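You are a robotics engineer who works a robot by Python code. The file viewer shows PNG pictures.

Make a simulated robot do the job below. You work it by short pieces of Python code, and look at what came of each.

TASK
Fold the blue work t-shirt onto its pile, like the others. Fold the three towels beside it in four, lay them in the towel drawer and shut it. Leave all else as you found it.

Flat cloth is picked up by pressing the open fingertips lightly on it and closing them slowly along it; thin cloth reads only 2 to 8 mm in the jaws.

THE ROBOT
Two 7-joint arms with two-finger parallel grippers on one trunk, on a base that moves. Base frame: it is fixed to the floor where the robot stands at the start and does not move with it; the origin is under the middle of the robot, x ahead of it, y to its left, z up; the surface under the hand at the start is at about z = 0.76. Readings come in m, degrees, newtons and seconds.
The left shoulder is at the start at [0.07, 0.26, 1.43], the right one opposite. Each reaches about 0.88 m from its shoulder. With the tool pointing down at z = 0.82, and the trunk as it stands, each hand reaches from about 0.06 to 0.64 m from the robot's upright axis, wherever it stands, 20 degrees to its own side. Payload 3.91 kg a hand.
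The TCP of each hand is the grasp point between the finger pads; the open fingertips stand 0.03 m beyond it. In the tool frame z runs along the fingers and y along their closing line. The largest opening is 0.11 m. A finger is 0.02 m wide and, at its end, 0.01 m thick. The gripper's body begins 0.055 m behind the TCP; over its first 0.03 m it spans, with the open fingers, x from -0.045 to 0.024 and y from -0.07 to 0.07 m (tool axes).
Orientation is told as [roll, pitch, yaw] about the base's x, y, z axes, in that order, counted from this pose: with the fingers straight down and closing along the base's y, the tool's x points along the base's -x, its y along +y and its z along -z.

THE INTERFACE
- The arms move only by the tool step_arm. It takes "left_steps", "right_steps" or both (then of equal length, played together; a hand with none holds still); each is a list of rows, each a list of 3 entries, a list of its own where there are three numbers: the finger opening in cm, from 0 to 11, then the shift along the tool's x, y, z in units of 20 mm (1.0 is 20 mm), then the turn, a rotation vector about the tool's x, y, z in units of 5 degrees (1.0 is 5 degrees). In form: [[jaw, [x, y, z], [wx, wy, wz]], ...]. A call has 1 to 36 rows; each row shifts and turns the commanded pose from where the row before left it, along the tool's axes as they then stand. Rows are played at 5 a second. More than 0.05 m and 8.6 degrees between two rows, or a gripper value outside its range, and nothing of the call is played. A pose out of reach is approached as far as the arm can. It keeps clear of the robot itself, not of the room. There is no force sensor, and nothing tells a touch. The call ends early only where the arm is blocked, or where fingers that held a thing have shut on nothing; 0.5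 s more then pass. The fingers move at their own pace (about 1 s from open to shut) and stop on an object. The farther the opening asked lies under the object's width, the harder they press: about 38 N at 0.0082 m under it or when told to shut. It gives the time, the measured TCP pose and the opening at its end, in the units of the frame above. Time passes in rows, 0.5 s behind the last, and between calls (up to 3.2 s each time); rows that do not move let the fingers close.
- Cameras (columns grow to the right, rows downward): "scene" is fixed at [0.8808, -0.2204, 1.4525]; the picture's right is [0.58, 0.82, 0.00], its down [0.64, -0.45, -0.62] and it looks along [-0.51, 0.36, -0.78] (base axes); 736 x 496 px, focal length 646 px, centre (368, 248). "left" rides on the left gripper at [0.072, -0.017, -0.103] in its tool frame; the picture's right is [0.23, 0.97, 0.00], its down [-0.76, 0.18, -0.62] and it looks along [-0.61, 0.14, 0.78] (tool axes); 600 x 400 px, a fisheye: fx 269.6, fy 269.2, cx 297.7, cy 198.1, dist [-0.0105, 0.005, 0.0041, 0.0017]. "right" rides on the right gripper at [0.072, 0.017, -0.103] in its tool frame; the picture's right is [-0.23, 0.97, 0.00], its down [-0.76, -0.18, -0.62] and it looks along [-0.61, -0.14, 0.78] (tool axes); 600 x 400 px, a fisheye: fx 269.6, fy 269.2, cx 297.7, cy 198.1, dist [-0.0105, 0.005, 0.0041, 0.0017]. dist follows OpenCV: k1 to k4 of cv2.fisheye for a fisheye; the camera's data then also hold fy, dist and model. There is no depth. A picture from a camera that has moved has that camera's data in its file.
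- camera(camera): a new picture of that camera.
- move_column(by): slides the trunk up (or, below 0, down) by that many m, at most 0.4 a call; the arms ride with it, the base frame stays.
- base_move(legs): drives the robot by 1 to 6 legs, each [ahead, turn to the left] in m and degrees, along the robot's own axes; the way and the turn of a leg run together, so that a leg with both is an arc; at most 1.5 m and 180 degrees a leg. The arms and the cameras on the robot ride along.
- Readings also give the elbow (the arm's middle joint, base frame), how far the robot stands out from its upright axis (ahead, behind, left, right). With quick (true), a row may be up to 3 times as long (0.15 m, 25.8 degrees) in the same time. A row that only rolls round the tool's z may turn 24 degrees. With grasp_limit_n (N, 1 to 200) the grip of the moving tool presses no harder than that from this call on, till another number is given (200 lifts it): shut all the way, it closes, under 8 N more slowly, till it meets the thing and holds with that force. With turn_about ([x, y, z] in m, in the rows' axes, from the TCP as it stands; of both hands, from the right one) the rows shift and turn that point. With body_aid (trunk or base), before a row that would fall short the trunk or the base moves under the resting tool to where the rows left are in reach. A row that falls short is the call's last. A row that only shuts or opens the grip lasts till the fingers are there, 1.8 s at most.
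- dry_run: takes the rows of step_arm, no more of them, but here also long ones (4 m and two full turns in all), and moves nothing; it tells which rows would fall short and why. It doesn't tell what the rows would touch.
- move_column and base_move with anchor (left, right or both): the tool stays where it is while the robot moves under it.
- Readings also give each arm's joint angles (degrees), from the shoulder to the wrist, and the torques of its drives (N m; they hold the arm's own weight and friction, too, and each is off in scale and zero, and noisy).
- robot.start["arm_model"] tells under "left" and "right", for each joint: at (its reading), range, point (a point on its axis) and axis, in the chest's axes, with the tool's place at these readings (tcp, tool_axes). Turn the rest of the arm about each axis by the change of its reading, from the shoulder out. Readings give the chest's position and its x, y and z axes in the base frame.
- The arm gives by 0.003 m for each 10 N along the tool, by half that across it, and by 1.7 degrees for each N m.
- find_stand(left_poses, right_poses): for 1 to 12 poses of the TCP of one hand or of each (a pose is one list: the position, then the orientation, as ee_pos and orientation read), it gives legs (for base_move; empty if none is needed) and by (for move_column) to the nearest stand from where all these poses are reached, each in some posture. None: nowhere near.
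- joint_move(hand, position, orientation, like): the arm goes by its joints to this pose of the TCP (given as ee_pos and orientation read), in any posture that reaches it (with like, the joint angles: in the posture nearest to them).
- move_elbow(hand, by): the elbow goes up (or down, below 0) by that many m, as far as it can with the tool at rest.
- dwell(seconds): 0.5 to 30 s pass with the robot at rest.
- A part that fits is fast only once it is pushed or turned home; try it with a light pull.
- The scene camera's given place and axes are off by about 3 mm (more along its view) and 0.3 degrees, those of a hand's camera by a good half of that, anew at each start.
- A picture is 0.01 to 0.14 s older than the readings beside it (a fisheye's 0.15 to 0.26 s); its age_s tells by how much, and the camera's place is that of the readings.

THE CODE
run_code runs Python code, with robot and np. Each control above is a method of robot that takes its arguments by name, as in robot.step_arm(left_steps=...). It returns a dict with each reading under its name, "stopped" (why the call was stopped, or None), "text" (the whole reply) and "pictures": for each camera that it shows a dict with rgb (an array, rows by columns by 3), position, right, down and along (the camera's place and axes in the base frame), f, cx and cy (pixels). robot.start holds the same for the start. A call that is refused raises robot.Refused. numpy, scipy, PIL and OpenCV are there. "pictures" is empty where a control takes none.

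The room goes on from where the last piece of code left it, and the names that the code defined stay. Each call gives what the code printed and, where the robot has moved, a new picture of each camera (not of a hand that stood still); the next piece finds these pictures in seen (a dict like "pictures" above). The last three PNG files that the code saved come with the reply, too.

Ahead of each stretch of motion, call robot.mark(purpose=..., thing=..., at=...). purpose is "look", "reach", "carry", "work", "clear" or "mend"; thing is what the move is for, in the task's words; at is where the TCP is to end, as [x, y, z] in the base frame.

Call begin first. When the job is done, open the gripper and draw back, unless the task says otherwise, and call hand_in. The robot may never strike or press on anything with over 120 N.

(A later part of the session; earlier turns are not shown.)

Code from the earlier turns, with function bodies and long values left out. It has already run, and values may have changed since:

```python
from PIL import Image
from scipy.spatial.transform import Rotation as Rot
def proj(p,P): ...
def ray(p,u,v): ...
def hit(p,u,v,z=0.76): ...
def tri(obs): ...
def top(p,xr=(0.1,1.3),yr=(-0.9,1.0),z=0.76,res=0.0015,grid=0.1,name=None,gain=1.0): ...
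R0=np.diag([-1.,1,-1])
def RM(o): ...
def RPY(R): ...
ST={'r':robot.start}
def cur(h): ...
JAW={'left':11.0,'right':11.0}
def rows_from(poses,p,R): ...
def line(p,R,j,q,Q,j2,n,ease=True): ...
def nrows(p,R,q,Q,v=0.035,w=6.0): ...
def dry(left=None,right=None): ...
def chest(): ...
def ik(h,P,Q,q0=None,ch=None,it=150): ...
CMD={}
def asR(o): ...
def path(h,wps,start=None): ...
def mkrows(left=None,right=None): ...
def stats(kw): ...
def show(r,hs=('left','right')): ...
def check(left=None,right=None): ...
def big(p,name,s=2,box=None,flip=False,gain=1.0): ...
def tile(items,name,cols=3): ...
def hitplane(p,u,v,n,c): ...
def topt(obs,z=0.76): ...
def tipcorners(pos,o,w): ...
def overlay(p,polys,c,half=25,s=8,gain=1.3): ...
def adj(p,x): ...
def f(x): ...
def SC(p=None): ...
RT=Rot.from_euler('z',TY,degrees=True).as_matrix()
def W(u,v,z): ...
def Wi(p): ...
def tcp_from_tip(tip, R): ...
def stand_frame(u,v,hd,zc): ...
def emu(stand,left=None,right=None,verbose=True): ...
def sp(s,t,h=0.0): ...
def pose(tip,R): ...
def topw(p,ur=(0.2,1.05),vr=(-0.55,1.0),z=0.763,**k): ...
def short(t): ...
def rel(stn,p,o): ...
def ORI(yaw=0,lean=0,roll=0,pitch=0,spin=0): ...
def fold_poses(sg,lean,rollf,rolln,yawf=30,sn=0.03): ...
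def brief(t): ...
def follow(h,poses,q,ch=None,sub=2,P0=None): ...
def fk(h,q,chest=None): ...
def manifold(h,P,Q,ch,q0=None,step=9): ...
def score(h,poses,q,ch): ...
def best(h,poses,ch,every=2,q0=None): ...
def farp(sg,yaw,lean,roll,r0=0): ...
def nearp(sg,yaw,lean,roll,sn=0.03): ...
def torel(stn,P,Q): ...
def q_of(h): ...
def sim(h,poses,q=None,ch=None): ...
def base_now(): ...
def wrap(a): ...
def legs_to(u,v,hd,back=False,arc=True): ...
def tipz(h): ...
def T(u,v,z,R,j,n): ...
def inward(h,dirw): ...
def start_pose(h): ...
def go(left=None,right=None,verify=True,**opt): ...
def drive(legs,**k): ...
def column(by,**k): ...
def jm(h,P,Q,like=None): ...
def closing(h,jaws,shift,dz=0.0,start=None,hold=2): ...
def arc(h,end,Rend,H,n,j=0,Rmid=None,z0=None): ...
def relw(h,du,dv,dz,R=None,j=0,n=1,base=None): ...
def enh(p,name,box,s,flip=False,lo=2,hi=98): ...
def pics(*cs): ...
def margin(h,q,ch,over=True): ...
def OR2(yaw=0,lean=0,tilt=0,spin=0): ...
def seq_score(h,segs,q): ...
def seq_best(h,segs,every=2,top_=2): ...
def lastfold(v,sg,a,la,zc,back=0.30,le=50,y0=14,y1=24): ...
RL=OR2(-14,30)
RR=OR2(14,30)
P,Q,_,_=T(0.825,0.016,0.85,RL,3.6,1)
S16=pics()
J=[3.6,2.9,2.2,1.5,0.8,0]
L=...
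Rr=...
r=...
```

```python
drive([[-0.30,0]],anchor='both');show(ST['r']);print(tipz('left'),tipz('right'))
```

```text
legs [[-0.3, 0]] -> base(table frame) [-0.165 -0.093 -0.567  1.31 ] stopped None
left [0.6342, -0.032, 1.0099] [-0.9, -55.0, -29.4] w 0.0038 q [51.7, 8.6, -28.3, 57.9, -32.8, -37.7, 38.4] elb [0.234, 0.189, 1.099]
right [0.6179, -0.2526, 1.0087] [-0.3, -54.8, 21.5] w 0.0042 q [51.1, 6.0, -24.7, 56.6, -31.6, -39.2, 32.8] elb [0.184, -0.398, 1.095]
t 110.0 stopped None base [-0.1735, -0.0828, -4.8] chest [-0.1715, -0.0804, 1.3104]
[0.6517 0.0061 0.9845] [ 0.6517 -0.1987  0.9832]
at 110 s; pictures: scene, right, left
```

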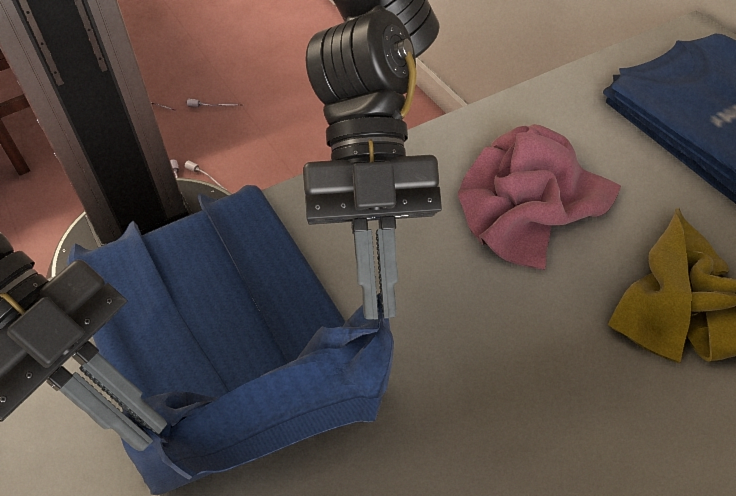

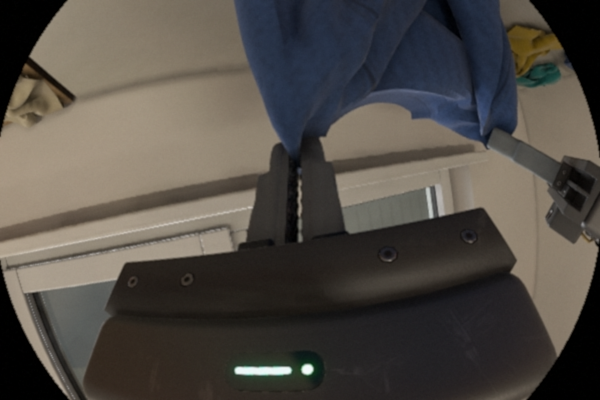

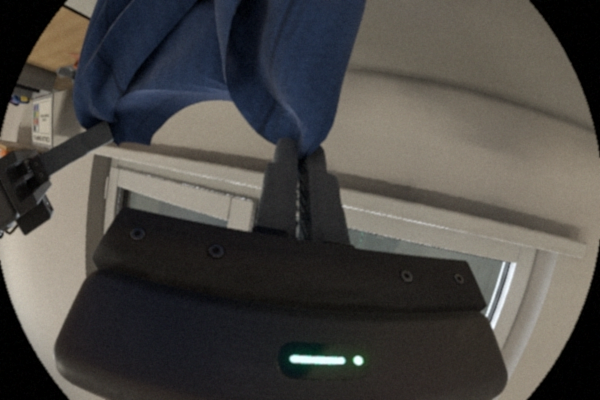

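```python
print(np.round(base_now(),3),list(CMD))
def half2(sg,v0_,v1_,le=85):
    return [T(0.59,v0_+0.2*(v1_-v0_),1.045,OR2(-sg*24,60),0,3),T(0.53,v0_+0.4*(v1_-v0_),1.062,OR2(-sg*23,64),0,3),T(0.40,v0_+0.8*(v1_-v0_),0.945,OR2(-sg*22,72),0,6),T(0.285,v1_,0.83,OR2(-sg*22,80),0,6),T(0.245,v1_,0.792,OR2(-sg*22,le),0,4)]
L=path('left',half2(1,0.006,0.016));Rr=path('right',half2(-1,-0.199,-0.199))
ql=sim('left',L);qr=sim('right',Rr)
if check(L,Rr):
    robot.mark(purpose='work',thing='blue work t-shirt, fold in half',at=[float(a) for a in L[-1][0]])
    r=go(L,Rr)
    S17=pics()
    topw(S17['scene'],(0.12,0.7),(-0.32,0.15),z=0.78,res=0.0006,grid=0.05,gain=2.0,name='a.png')
```

```text
[-0.165 -0.093 -0.567  1.31 ] []
left margin 26.4 j2 at 0 / 22 end [-17.5  17.6 -39.7  94.5  21.7  13.1   8.9] elbow [-0.16   0.275  0.954] min elbow z 0.947
right margin 23.5 j2 at 0 / 22 end [-18.9  14.4 -34.5  94.4  14.8  13.5   5.4] elbow [-0.226 -0.414  0.951] min elbow z 0.94
{'left_steps': (22, np.float64(0.0346), np.float64(1.8)), 'right_steps': (22, np.float64(0.0346), np.float64(1.8))}
every row is in reach
left err mm [-0.7 -0.4  0.7]
right err mm [-0.8  0.3  0.9]
left [0.2188, 0.0104, 0.8053] [-0.9, -85.0, -25.1] w 0.0038 q [-18.1, 17.0, -38.5, 94.9, 20.5, 13.1, 8.2] elb [-0.164, 0.273, 0.953]
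right [0.2013, -0.225, 0.8055] [2.5, -85.1, 15.2] w 0.0042 q [-19.2, 14.2, -34.0, 94.7, 14.2, 13.4, 5.3] elb [-0.228, -0.413, 0.951]
t 115.5 stopped None base [-0.1734, -0.0828, -4.8] chest [-0.1721, -0.0803, 1.31]
at 116 s; pictures: scene, right, left, a.png
```

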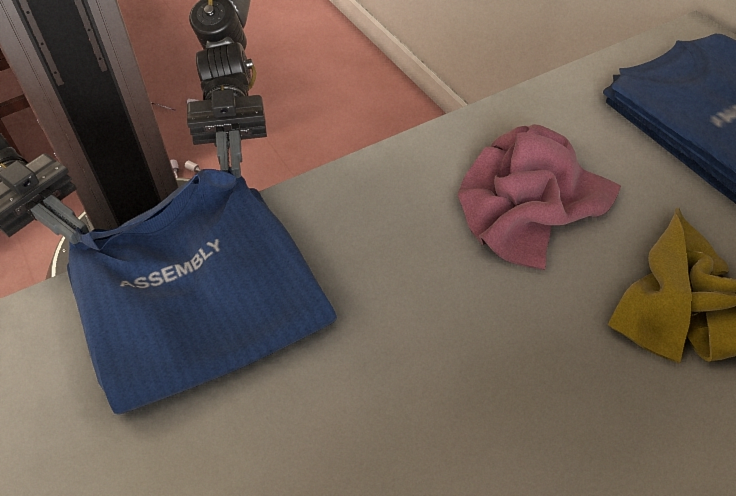

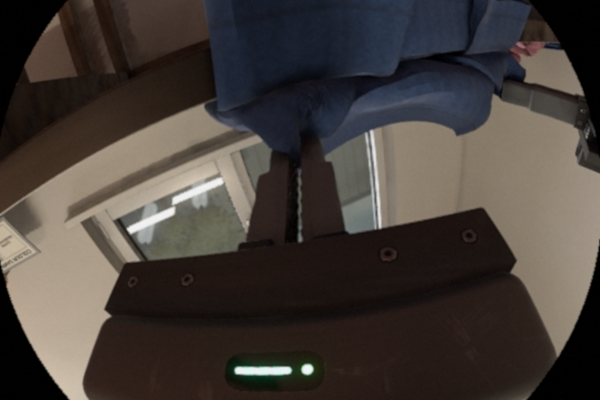

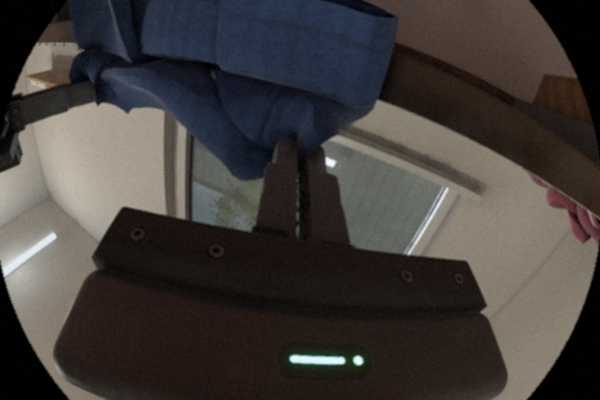

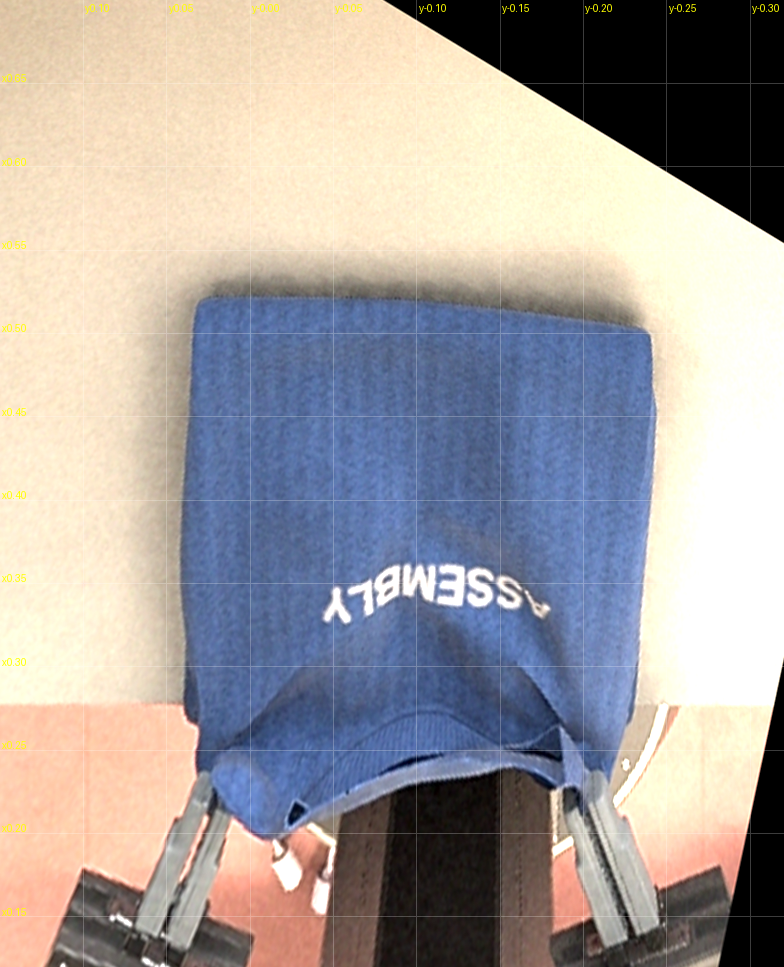

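```python
big(S17['scene'],'a.png',4,box=(20,120,360,430),gain=1.9)
big(S17['left'],'b.png',3.2,box=(20,0,460,230),flip=True,gain=2.2)
big(S17['right'],'c.png',3.2,box=(160,0,600,230),flip=True,gain=2.2)
for nm,a,b in(('right hem corner',(219,110),(78,20)),('left hem corner',(530,8),(397,17)),('right flap edge',(408,60),(137,57))):
    X,res=tri([(S17['right'],)+a,(S17['left'],)+b]);print(nm,Wi(X),res)
for c in('left','right'):
    print(c,Wi(S17[c]['position']))
def hitu(p,u_,v_,uu): return Wi(hitplane(p,u_,v_,RT[:,0],uu))
for uv in((100,130),(180,97)):print('edge top',Wi(hit(S17['right'],*uv,0.76)))
```

```text
right hem corner [ 0.2406 -0.2299  0.7489] [0.014045490302760352, 0.014047098355257677]
left hem corner [0.2254 0.046  0.7217] [0.0012744399954272448, 0.0012744610720729229]
right flap edge [ 0.2394 -0.1157  0.7649] [0.0014014960830985, 0.0014016141894677482]
left [0.111  0.0519 0.7422]
right [ 0.1092 -0.2342  0.7414]
edge top [ 0.5045 -0.4024  0.76  ]
edge top [ 0.3924 -0.2609  0.76  ]
at 116 s; pictures: a.png, b.png, c.png
```

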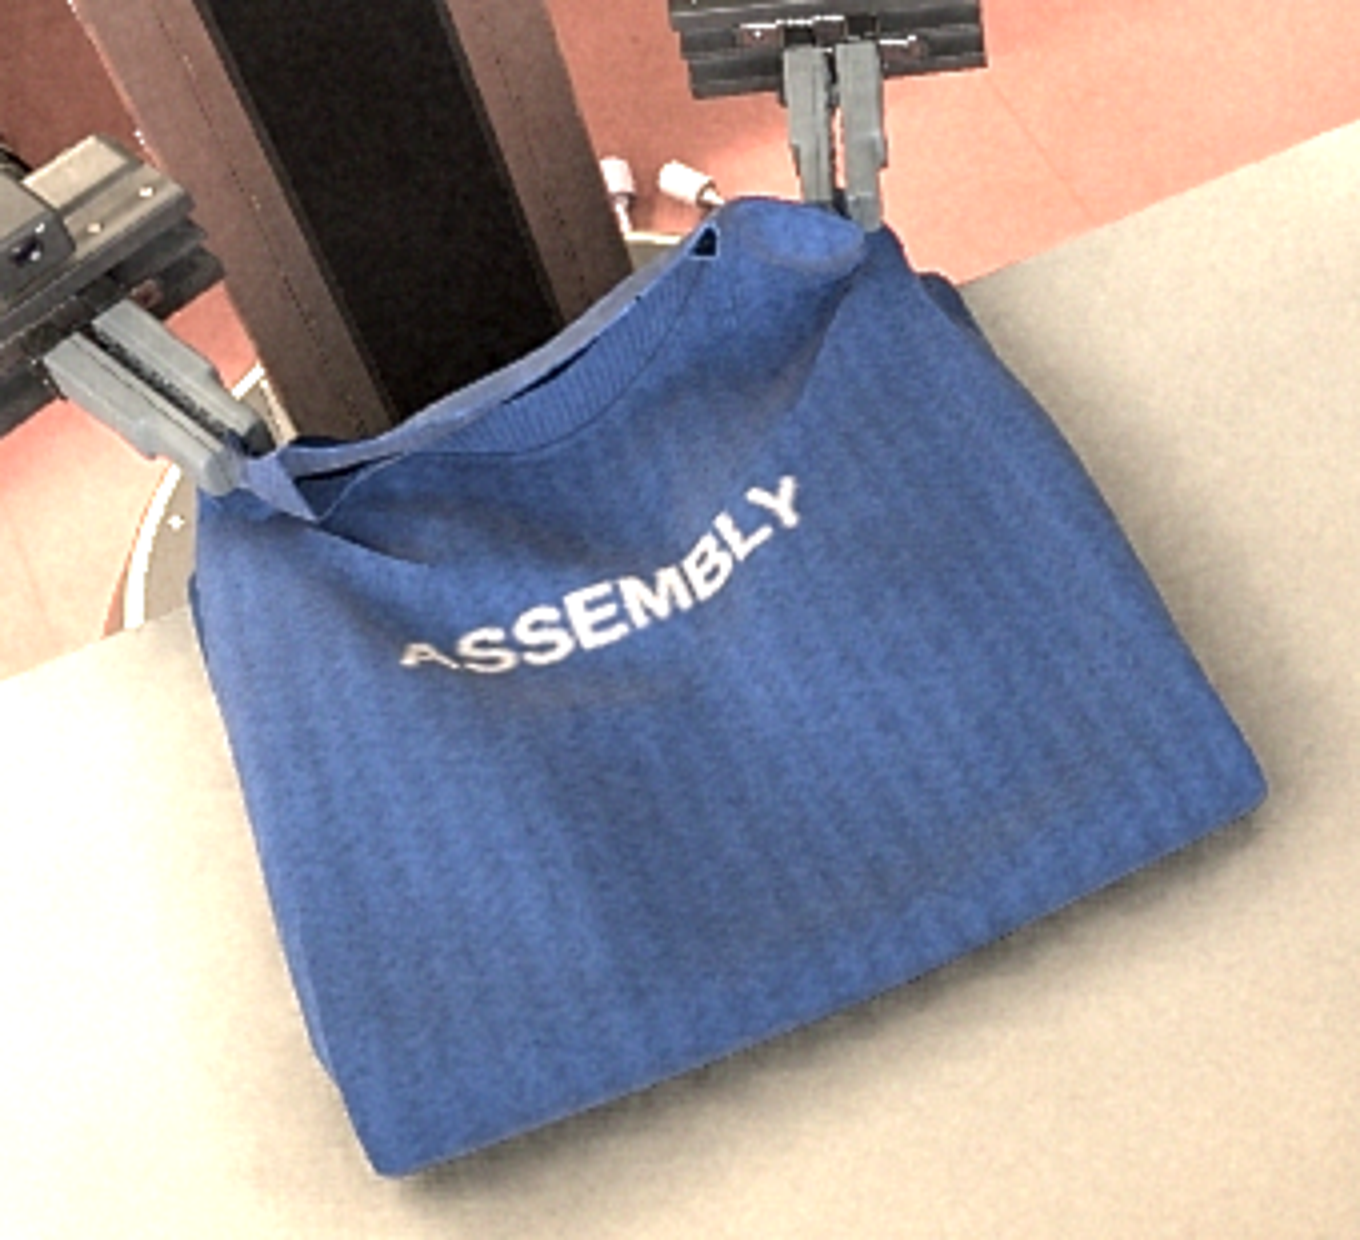

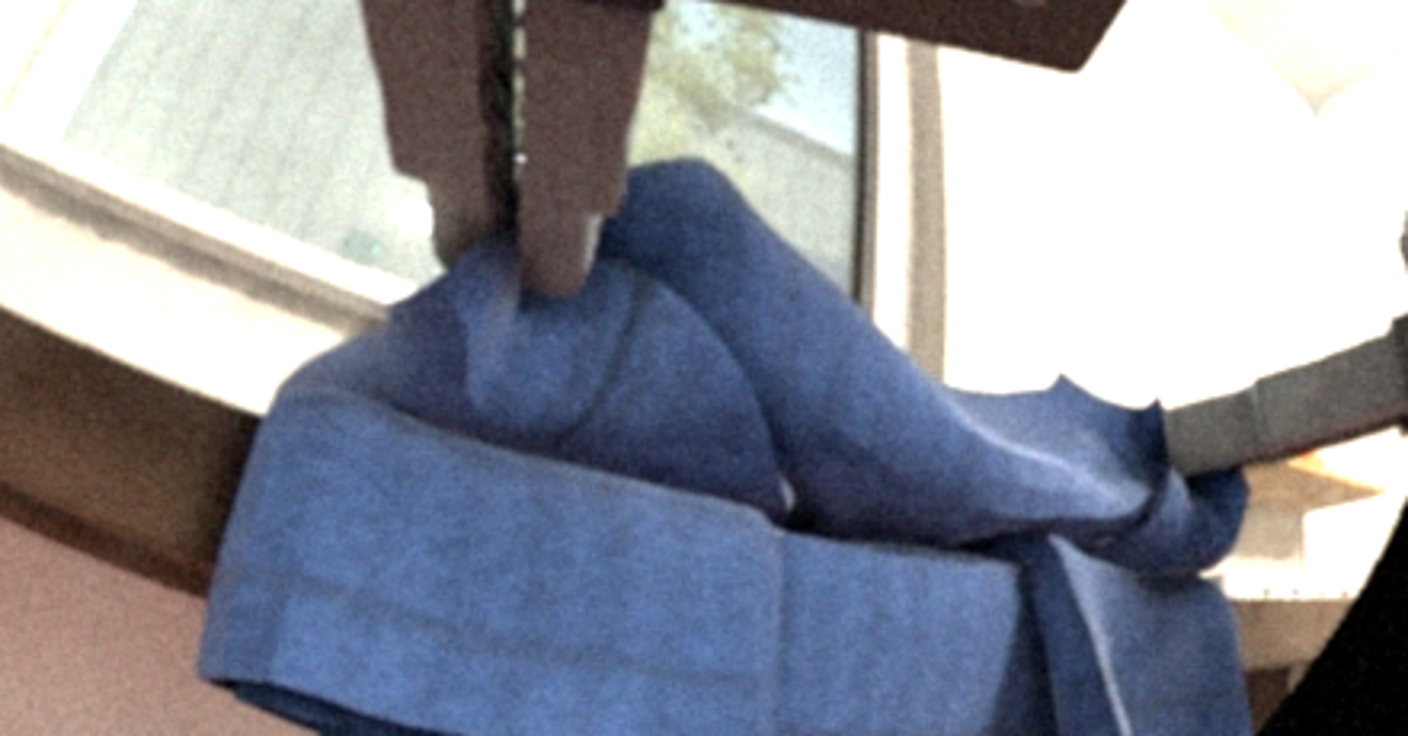

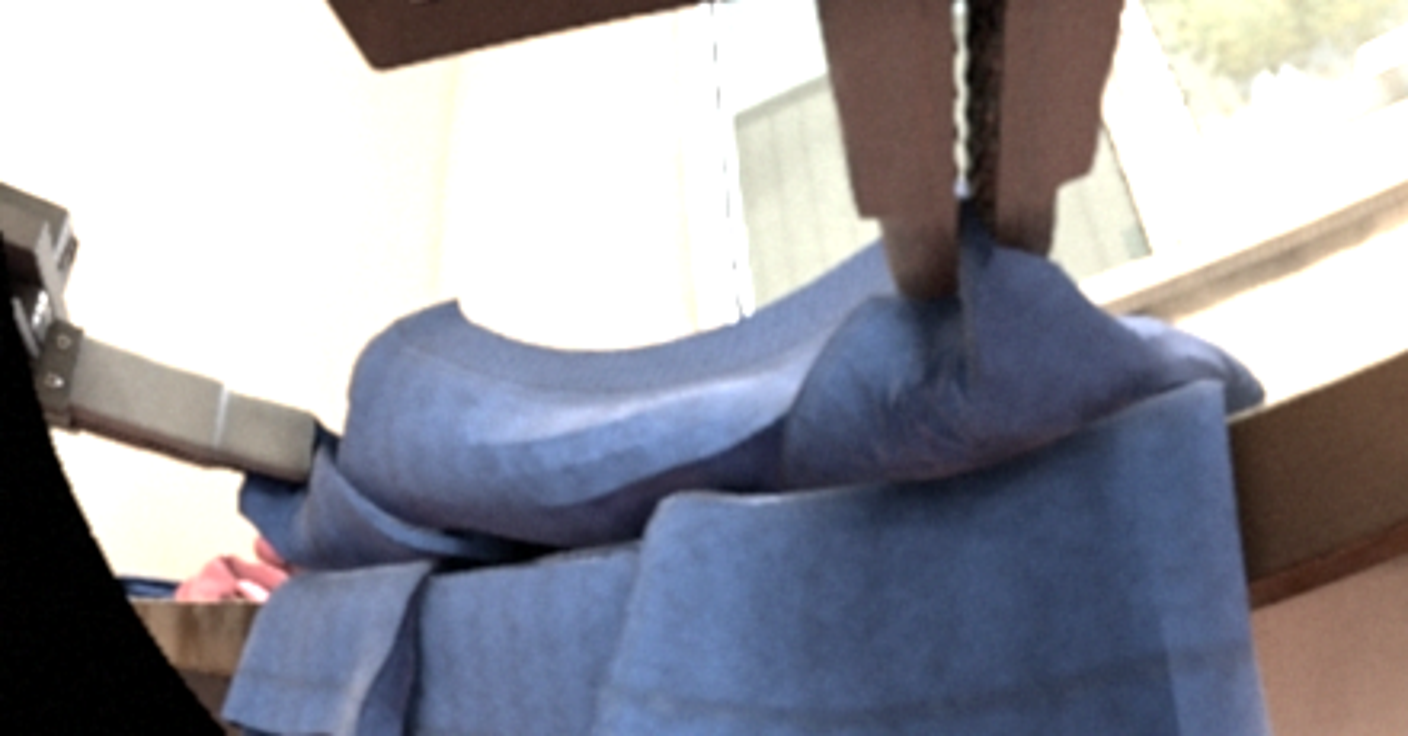

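```python
def TT(u,v,z,R,j,n,back=0.03): return (W(u,v,z)-back*R[:,2],R,j,n)
def tip(h):
    p,R,_=cur(h);return Wi(p+0.03*R[:,2])
print(tip('left'),tip('right'))
L=path('left',[TT(0.232,0.020,0.790,OR2(-22,98),0,3),TT(0.222,0.024,0.772,OR2(-22,112),0,4),TT(0.222,0.024,0.772,OR2(-22,112),2.2,3),TT(0.185,0.035,0.755,OR2(-22,108),3,4),TT(0.15,0.05,0.76,OR2(-20,92),5,4)])
Rr=path('right',[TT(0.240,-0.201,0.795,OR2(22,98),0,3),TT(0.234,-0.204,0.785,OR2(22,112),0,4),TT(0.234,-0.204,0.785,OR2(22,112),2.2,3),TT(0.19,-0.215,0.765,OR2(22,108),3,4),TT(0.15,-0.235,0.76,OR2(20,92),5,4)])
ql=sim('left',L);qr=sim('right',Rr)
if check(L,Rr):
    robot.mark(purpose='clear',thing='blue work t-shirt',at=[float(a) for a in L[-1][0]])
    r=go(L,Rr)
    S18=pics()
    big(S18['scene'],'a.png',3.5,box=(20,120,360,430),gain=1.9)
    big(S18['left'],'b.png',3.2,box=(20,0,460,230),flip=True,gain=2.2)
    big(S18['right'],'c.png',3.2,box=(160,0,600,230),flip=True,gain=2.2)
```

```text
[0.2452 0.0153 0.8027] [ 0.245  -0.1985  0.8029]
left margin 20.2 j2 at 6 / 18 end [-26.1  15.5 -37.3  81.   26.3  39.4  12.1] elbow [-0.214  0.267  0.967] min elbow z 0.933
right margin 20.7 j2 at 6 / 18 end [-27.1  13.6 -32.2  81.6  18.1  39.9   7.5] elbow [-0.276 -0.406  0.967] min elbow z 0.933
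{'left_steps': (18, np.float64(0.0139), np.float64(4.3)), 'right_steps': (18, np.float64(0.0163), np.float64(4.3))}
every row is in reach
left err mm [ 0.1 -0.7 -0.2]
right err mm [-1.1 -0.8  0.2]
left [0.126, 0.0505, 0.7588] [-175.4, -88.1, 151.2] w 0.0498 q [-25.8, 15.6, -38.0, 80.8, 27.1, 39.1, 12.6] elb [-0.212, 0.268, 0.968]
right [0.1024, -0.2543, 0.7592] [172.6, -88.0, -156.7] w 0.0502 q [-27.4, 13.5, -31.6, 81.5, 17.2, 40.1, 7.3] elb [-0.277, -0.405, 0.969]
t 122.3 stopped None base [-0.1734, -0.0828, -4.8] chest [-0.1724, -0.0803, 1.3108]
at 122 s; pictures: scene, right, left, a.png, b.png, c.png
```

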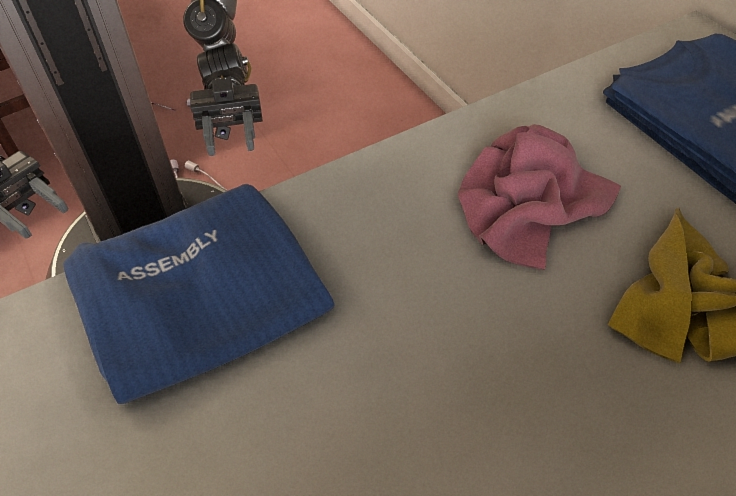

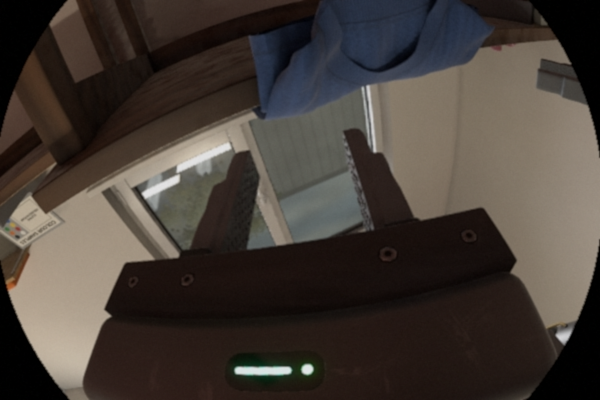

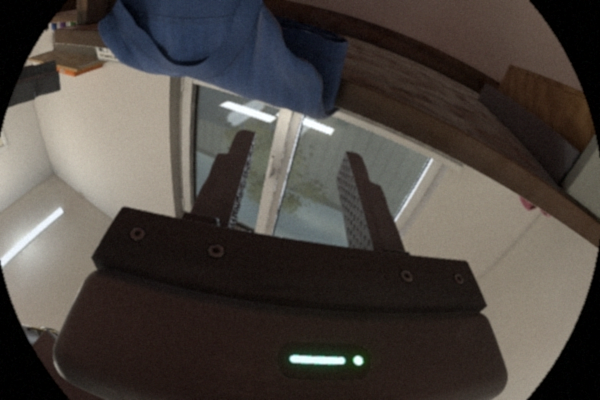

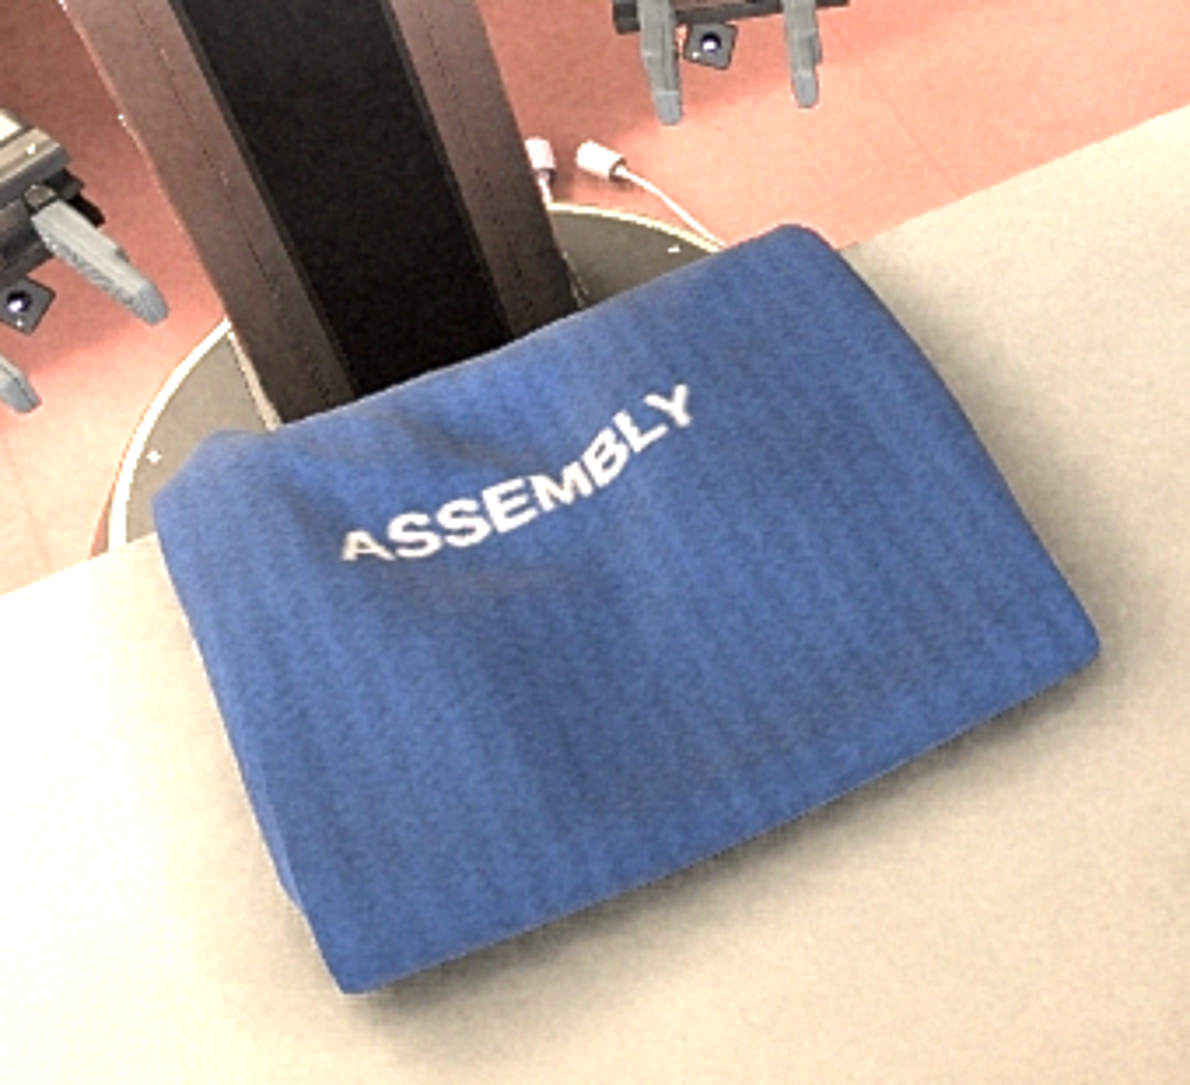

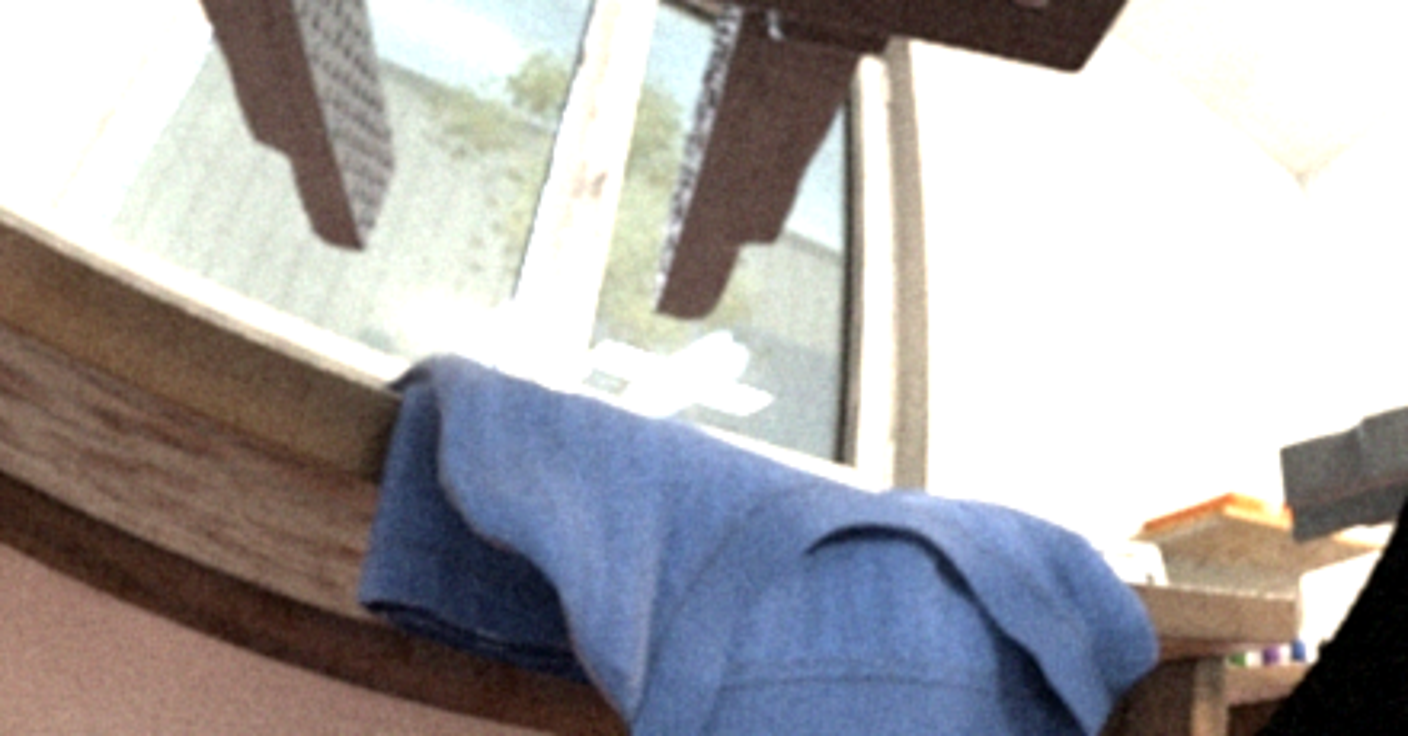

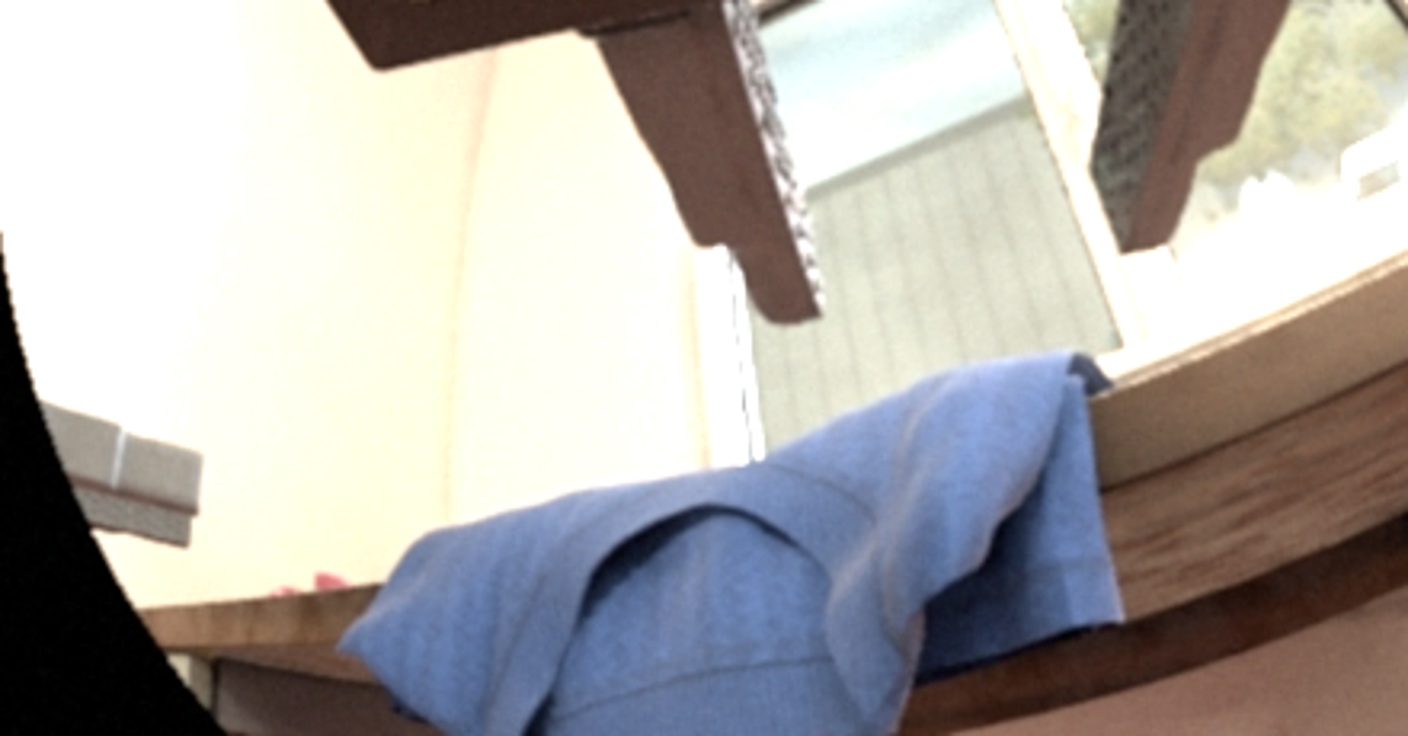

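```python
pl,pr=S18['left'],S18['right']
fl=lambda X,Y:(460-X/3.2,230-Y/3.2);fr=lambda X,Y:(600-X/3.2,230-Y/3.2)
for nm,a,b in(('neck notch',(860,525),(710,505)),('left shoulder corner',(470,525),(338,648)),('left shoulder corner b',(440,470),(338,648)),('left c',(550,580),(338,648)),('right shoulder corner',(1157,650),(985,560)),('right b',(1157,650),(1040,470))):
    X,res=tri([(pl,)+fl(*a),(pr,)+fr(*b)]);print(nm,Wi(X),np.round(res,4))
def hitv(p,uv,vv): return Wi(hitplane(p,uv[0],uv[1],RT[:,1],vv))
for vv in(0.04,0.046,0.05):print('left hem corner',hitv(pl,fl(362,603),vv))
for uu in(0.23,0.24):print('hem corners',hitu(pl,*fl(362,603),uu),hitu(pr,*fr(1123,620),uu))
for uu in(0.25,0.254,0.258):print('table top/bottom edge',hitu(pl,*fl(200,300),uu),hitu(pl,*fl(200,420),uu),hitu(pr,*fr(1300,305),uu),hitu(pr,*fr(1300,410),uu))
for uu in(0.20,0.22):print('collar exits picture',hitu(pl,*fl(635,730),uu),hitu(pr,*fr(895,730),uu))
topw(S18['scene'],(0.12,0.7),(-0.32,0.15),z=0.78,res=0.0006,grid=0.05,gain=2.0,name='a.png')
```

```text
neck notch [ 0.2477 -0.1095  0.7604] [0.0006 0.0006]
left shoulder corner [0.2002 0.0325 0.719 ] [0.0001 0.0001]
left shoulder corner b [0.2043 0.0412 0.7247] [0.0049 0.0049]
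left c [0.1905 0.0157 0.7138] [0.0031 0.0031]
right shoulder corner [ 0.1952 -0.2101  0.7146] [0.0014 0.0014]
right b [ 0.2023 -0.2253  0.7238] [0.0063 0.0063]
left hem corner [0.2581 0.04   0.7002]
left hem corner [0.2214 0.046  0.6976]
left hem corner [0.197  0.05   0.6958]
hem corners [0.23   0.0446 0.6982] [ 0.23   -0.228   0.6943]
hem corners [0.24   0.043  0.6989] [ 0.24   -0.2263  0.6949]
table top/bottom edge [0.25   0.109  0.7618] [0.25   0.0961 0.7305] [ 0.25   -0.2979  0.7595] [ 0.25   -0.2862  0.7318]
table top/bottom edge [0.254  0.1095 0.7632] [0.254  0.0964 0.7313] [ 0.254  -0.2985  0.7608] [ 0.254  -0.2866  0.7327]
table top/bottom edge [0.258  0.1101 0.7646] [0.258  0.0967 0.7322] [ 0.258  -0.2991  0.7621] [ 0.258  -0.287   0.7336]
collar exits picture [ 0.2    -0.0147  0.6829] [ 0.2    -0.1794  0.6812]
collar exits picture [ 0.22   -0.0252  0.6829] [ 0.22   -0.17    0.6811]
at 122 s; pictures: a.png
```

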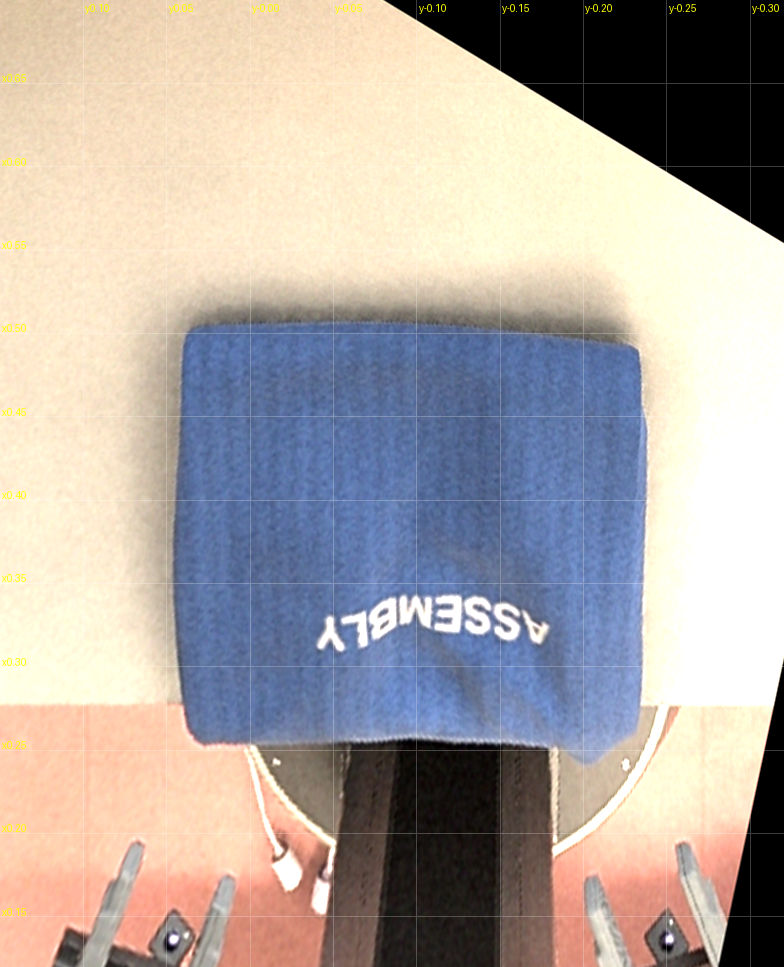

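```python
E_=lambda a,d:Rot.from_euler(a,d,degrees=True).as_matrix()
def ORC(lean,side=0,spin=90): return RT@E_('y',-lean)@E_('x',side)@E_('z',spin)@R0
def LF(u,v,z,R,j,n):
    """place of the inner face of the LOWER fingertip (tool +y finger)"""
    return (W(u,v,z)-0.03*R[:,2]-R[:,1]*(j/200),R,j,n)
u0,v0,h0,zc=base_now()
def scoop(v,side):
    R=ORC(124,side)
    return [LF(0.185,v-np.tan(np.radians(side))*0.08,0.645,R,10,1),LF(0.266,v,0.705,R,10,1),LF(0.229,v,0.744,R,0,1),LF(0.235,v,0.80,ORC(100,side),0,1),LF(0.33,v,0.90,ORC(85,side),0,1)]
for zc in(1.10,1.15,1.19):
    s1=stand_frame(u0,v0,h0,zc)
    for h,v,side in(('left',0.022,0),('right',-0.208,10)):
        q=follow(h,[(start_pose(h)[0],start_pose(h)[1])],q_of(h),s1)[-1][0]
        p,R=start_pose(h);A=scoop(v,side)
        pre=line(p,R,0,A[0][0],A[0][1],0,6,False)
        print(zc,end=' ');q=sim(h,pre+A[:3],q,s1);print(zc,end=' ');sim(h,A[3:],q,s1)
```

```text
1.1 left margin 7.0 elbcol at 5 / 9 end [-22.7  -3.2 -25.7  92.7  20.3  54.   82.9] elbow [-0.203  0.149  0.741] min elbow z 0.739
1.1 left margin -6.0 j2 at 1 / 2 end [-12.6 -22.  -28.5 138.6  32.7 -35.8  43.9] elbow [-0.142  0.022  0.757] min elbow z 0.757
1.1 right margin 17.3 wrcol at 2 / 9 end [-15.9  11.  -42.5  93.7  36.7  47.7 -88.6] elbow [-0.209 -0.39   0.733] min elbow z 0.731
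1.1 right margin 3.3 j4 at 1 / 2 end [  -2.8   -1.3  -37.5  140.7   40.4  -45.7 -121. ] elbow [-0.116 -0.319  0.721] min elbow z 0.721
1.15 left margin 3.3 elbcol at 5 / 9 end [-20.4  -6.9 -18.8  80.4  13.3  63.4  82.4] elbow [-0.188  0.127  0.789] min elbow z 0.787
1.15 left margin -9.6 elbcol at 1 / 2 end [-17.8 -19.9 -22.4 132.3  20.6 -27.9  55.7] elbow [-0.173  0.04   0.806] min elbow z 0.806
1.15 right margin 14.9 elbcol at 5 / 9 end [-12.7   7.6 -43.8  79.   45.6  55.5 -78.2] elbow [-0.188 -0.369  0.776] min elbow z 0.775
1.15 right margin 9.9 j4 at 1 / 2 end [  -2.7    9.4  -44.5  134.1   43.1  -35.8 -108.7] elbow [-0.124 -0.386  0.773] min elbow z 0.773
1.19 left margin 2.3 elbcol at 5 / 9 end [-17.   -9.  -13.6  68.8   6.8  71.4  80. ] elbow [-0.166  0.114  0.825] min elbow z 0.824
1.19 left margin -11.0 elbcol at 1 / 2 end [-20.4 -19.6 -17.8 126.7  13.5 -21.1  61.6] elbow [-0.188  0.045  0.849] min elbow z 0.849
1.19 right margin 7.7 elbcol at 5 / 9 end [ -9.7   2.3 -41.8  63.6  53.9  63.6 -66.8] elbow [-0.165 -0.337  0.813] min elbow z 0.812
1.19 right margin 16.0 j4 at 1 / 2 end [  -0.6   16.   -51.7  128.    47.8  -29.  -100.6] elbow [-0.116 -0.428  0.819] min elbow z 0.819
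at 122 s; pictures: none, as the robot has not moved
```

```python
for zc in(1.17,1.2):
  s1=stand_frame(u0,v0,h0,zc);s2=stand_frame(u0,v0,h0,1.42)
  for side in(0,-6,-12):
    A=scoop(0.022,side)
    p,R=start_pose('left');q=follow('left',[(p,R)],q_of('left'),s1)[-1][0]
    pre=line(p,R,0,A[0][0],A[0][1],0,6,False)
    print(zc,side,'plain',seq_score('left',[(pre+A[:4],s1)],q))
    for (m,qs),q in seq_best('left',[(A[:4],s1)],2,2):print('    best',m,q,qs)
```

```text
1.17 0 plain ((np.float64(2.3), 'elbcol', (0, 5)), [array([-32.4,  -7.9, -20.9, 110.2,  11.6,  22.3,  74.4])])
    best (np.float64(2.3), 'elbcol', (0, 0)) [-20.4  -9.3 -13.8  59.8  10.   83.6  83. ] [array([-32.2,  -7.5, -21.5, 110.2,  12.4,  22.2,  74.6])]
    best (np.float64(1.2), 'elbcol', (0, 0)) [-19.7 -10.  -16.5  58.2  23.7  84.   94.2] [array([-28.6,  -0.4, -31.7, 109.8,  26.5,  21.2,  78.7])]
1.17 -6 plain ((np.float64(8.9), 'elbcol', (0, 5)), [array([-31.4,  -2.1, -22. , 111.7,  10.4,  19.5,  77.4])])
    best (np.float64(8.9), 'elbcol', (0, 3)) [-20.9  -4.  -16.4  62.8   5.8  80.9  79.8] [array([-32.1,  -3.8, -19.6, 111.8,   7.2,  19.6,  76.5])]
    best (np.float64(8.4), 'elbcol', (0, 0)) [-20.3  -4.2 -20.   61.6  19.7  81.   90.6] [array([-28.7,   3.3, -29.8, 111.5,  20.8,  19. ,  80.2])]
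1.17 -12 plain ((np.float64(15.7), 'elbcol', (0, 5)), [array([-30. ,   3.8, -23.1, 112.9,   9.1,  17.4,  80.6])])
    best (np.float64(15.5), 'elbcol', (0, 0)) [-20.5   1.4 -23.   64.5  16.3  78.4  88. ] [array([-28.2,   7.6, -28.7, 112.8,  16.3,  17. ,  82.5])]
    best (np.float64(14.8), 'elbcol', (0, 3)) [-21.    1.3 -18.7  65.3   2.4  78.4  77.5] [array([-31.3,   0.6, -18.7, 113. ,   3.3,  17.5,  79.1])]
1.2 0 plain ((np.float64(0.9), 'elbcol', (0, 9)), [array([-31.8, -10.2, -16.2, 104.1,   6.7,  27.2,  74.6])])
    best (np.float64(2.4), 'elbcol', (0, 0)) [-14.9 -10.6 -10.9  46.4   9.2  91.5  83.7] [array([-30.8,  -7.4, -20.4, 104. ,  12.5,  26.9,  76.7])]
    best (np.float64(1.1), 'elbcol', (0, 0)) [-14.1 -12.2 -11.1  44.3  22.3  92.7  95.6] [array([-26.9,   0. , -32.1, 103.3,  28.6,  25.4,  82.4])]
1.2 -6 plain ((np.float64(8.1), 'elbcol', (0, 5)), [array([-30.9,  -4.3, -18. , 105.6,   6. ,  24.5,  77.5])])
    best (np.float64(7.1), 'elbcol', (0, 0)) [-15.8  -6.  -15.7  49.6  12.8  88.6  86.7] [array([-29.1,   0.2, -24.7, 105.4,  15.2,  24.1,  80.6])]
    best (np.float64(5.5), 'elbcol', (0, 0)) [-14.9  -7.5 -16.7  47.2  26.   89.7  98.4] [array([-24.8,   7.1, -36.4, 104.7,  30.3,  22.6,  85.8])]
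1.2 -12 plain ((np.float64(14.0), 'elbcol', (0, 5)), [array([-29.8,   1.3, -19.2, 106.7,   4.6,  22.5,  80.4])])
    best (np.float64(14.0), 'elbcol', (0, 0)) [-16.4  -0.3 -18.4  53.3   2.9  85.5  78.3] [array([-30. ,   0.7, -18.5, 106.7,   3.6,  22.5,  80.1])]
    best (np.float64(12.6), 'elbcol', (0, 0)) [-16.1  -1.2 -20.6  52.2  16.5  85.9  89.7] [array([-26.7,   7.8, -29.4, 106.5,  17.8,  21.8,  84.8])]
at 122 s; pictures: none, as the robot has not moved
```

```python
robot.mark(purpose='reach',thing='blue work t-shirt, collar end',at=[float(a) for a in W(0.21,0.02,0.73)])
column(-0.13,anchor='both')
AL=scoop(0.022,-10);AR=scoop(-0.208,10)
L=path('left',[(AL[0][0],AL[0][1],10,14)]);Rr=path('right',[(AR[0][0],AR[0][1],10,14)])
ql=sim('left',L);qr=sim('right',Rr)
print(brief(emu(chest(),[a[:2] for a in L]+[a[:2] for a in AL[1:4]],[a[:2] for a in Rr]+[a[:2] for a in AR[1:4]],False)))
if check(L,Rr):
    r=go(L,Rr);S19=pics()
    for c,n in(('left','a.png'),('right','b.png')):
        Image.fromarray(np.clip(S19[c]['rgb']*1.9,0,255).astype('u1')).resize((1320,880),Image.BICUBIC).rotate(90,expand=True).save(n)
```

```text
chest z 1.1808 stopped None
left margin 12.7 elbcol at 13 / 14 end [-19.4  -1.  -18.5  60.3   6.5  81.6  80.8] elbow [-0.18   0.165  0.814] min elbow z 0.814
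right margin 8.7 elbcol at 13 / 14 end [-15.3  -3.9 -27.   51.6  48.2  83.5 -64.3] elbow [-0.193 -0.3    0.81 ] min elbow z 0.81
every row is in reach
{'left_steps': (14, np.float64(0.0066), np.float64(6.1)), 'right_steps': (14, np.float64(0.0066), np.float64(7.4))}
every row is in reach
left err mm [-0.  -0.5 -0.2]
right err mm [-0.  -0.4  0.1]
left [0.1352, 0.031, 0.6697] [-124.0, -5.6, 77.8] w 0.0999 q [-19.2, -1.2, -17.9, 59.9, 4.7, 82.3, 79.2] elb [-0.179, 0.164, 0.814]
right [0.1155, -0.2368, 0.67] [-123.4, 5.5, 94.1] w 0.1003 q [-15.5, -3.7, -27.2, 52.1, 47.8, 83.0, -64.8] elb [-0.195, -0.301, 0.811]
t 128.4 stopped None base [-0.1734, -0.0828, -4.8] chest [-0.1724, -0.0804, 1.1809]
at 128 s; pictures: scene, right, left, a.png, b.png
```

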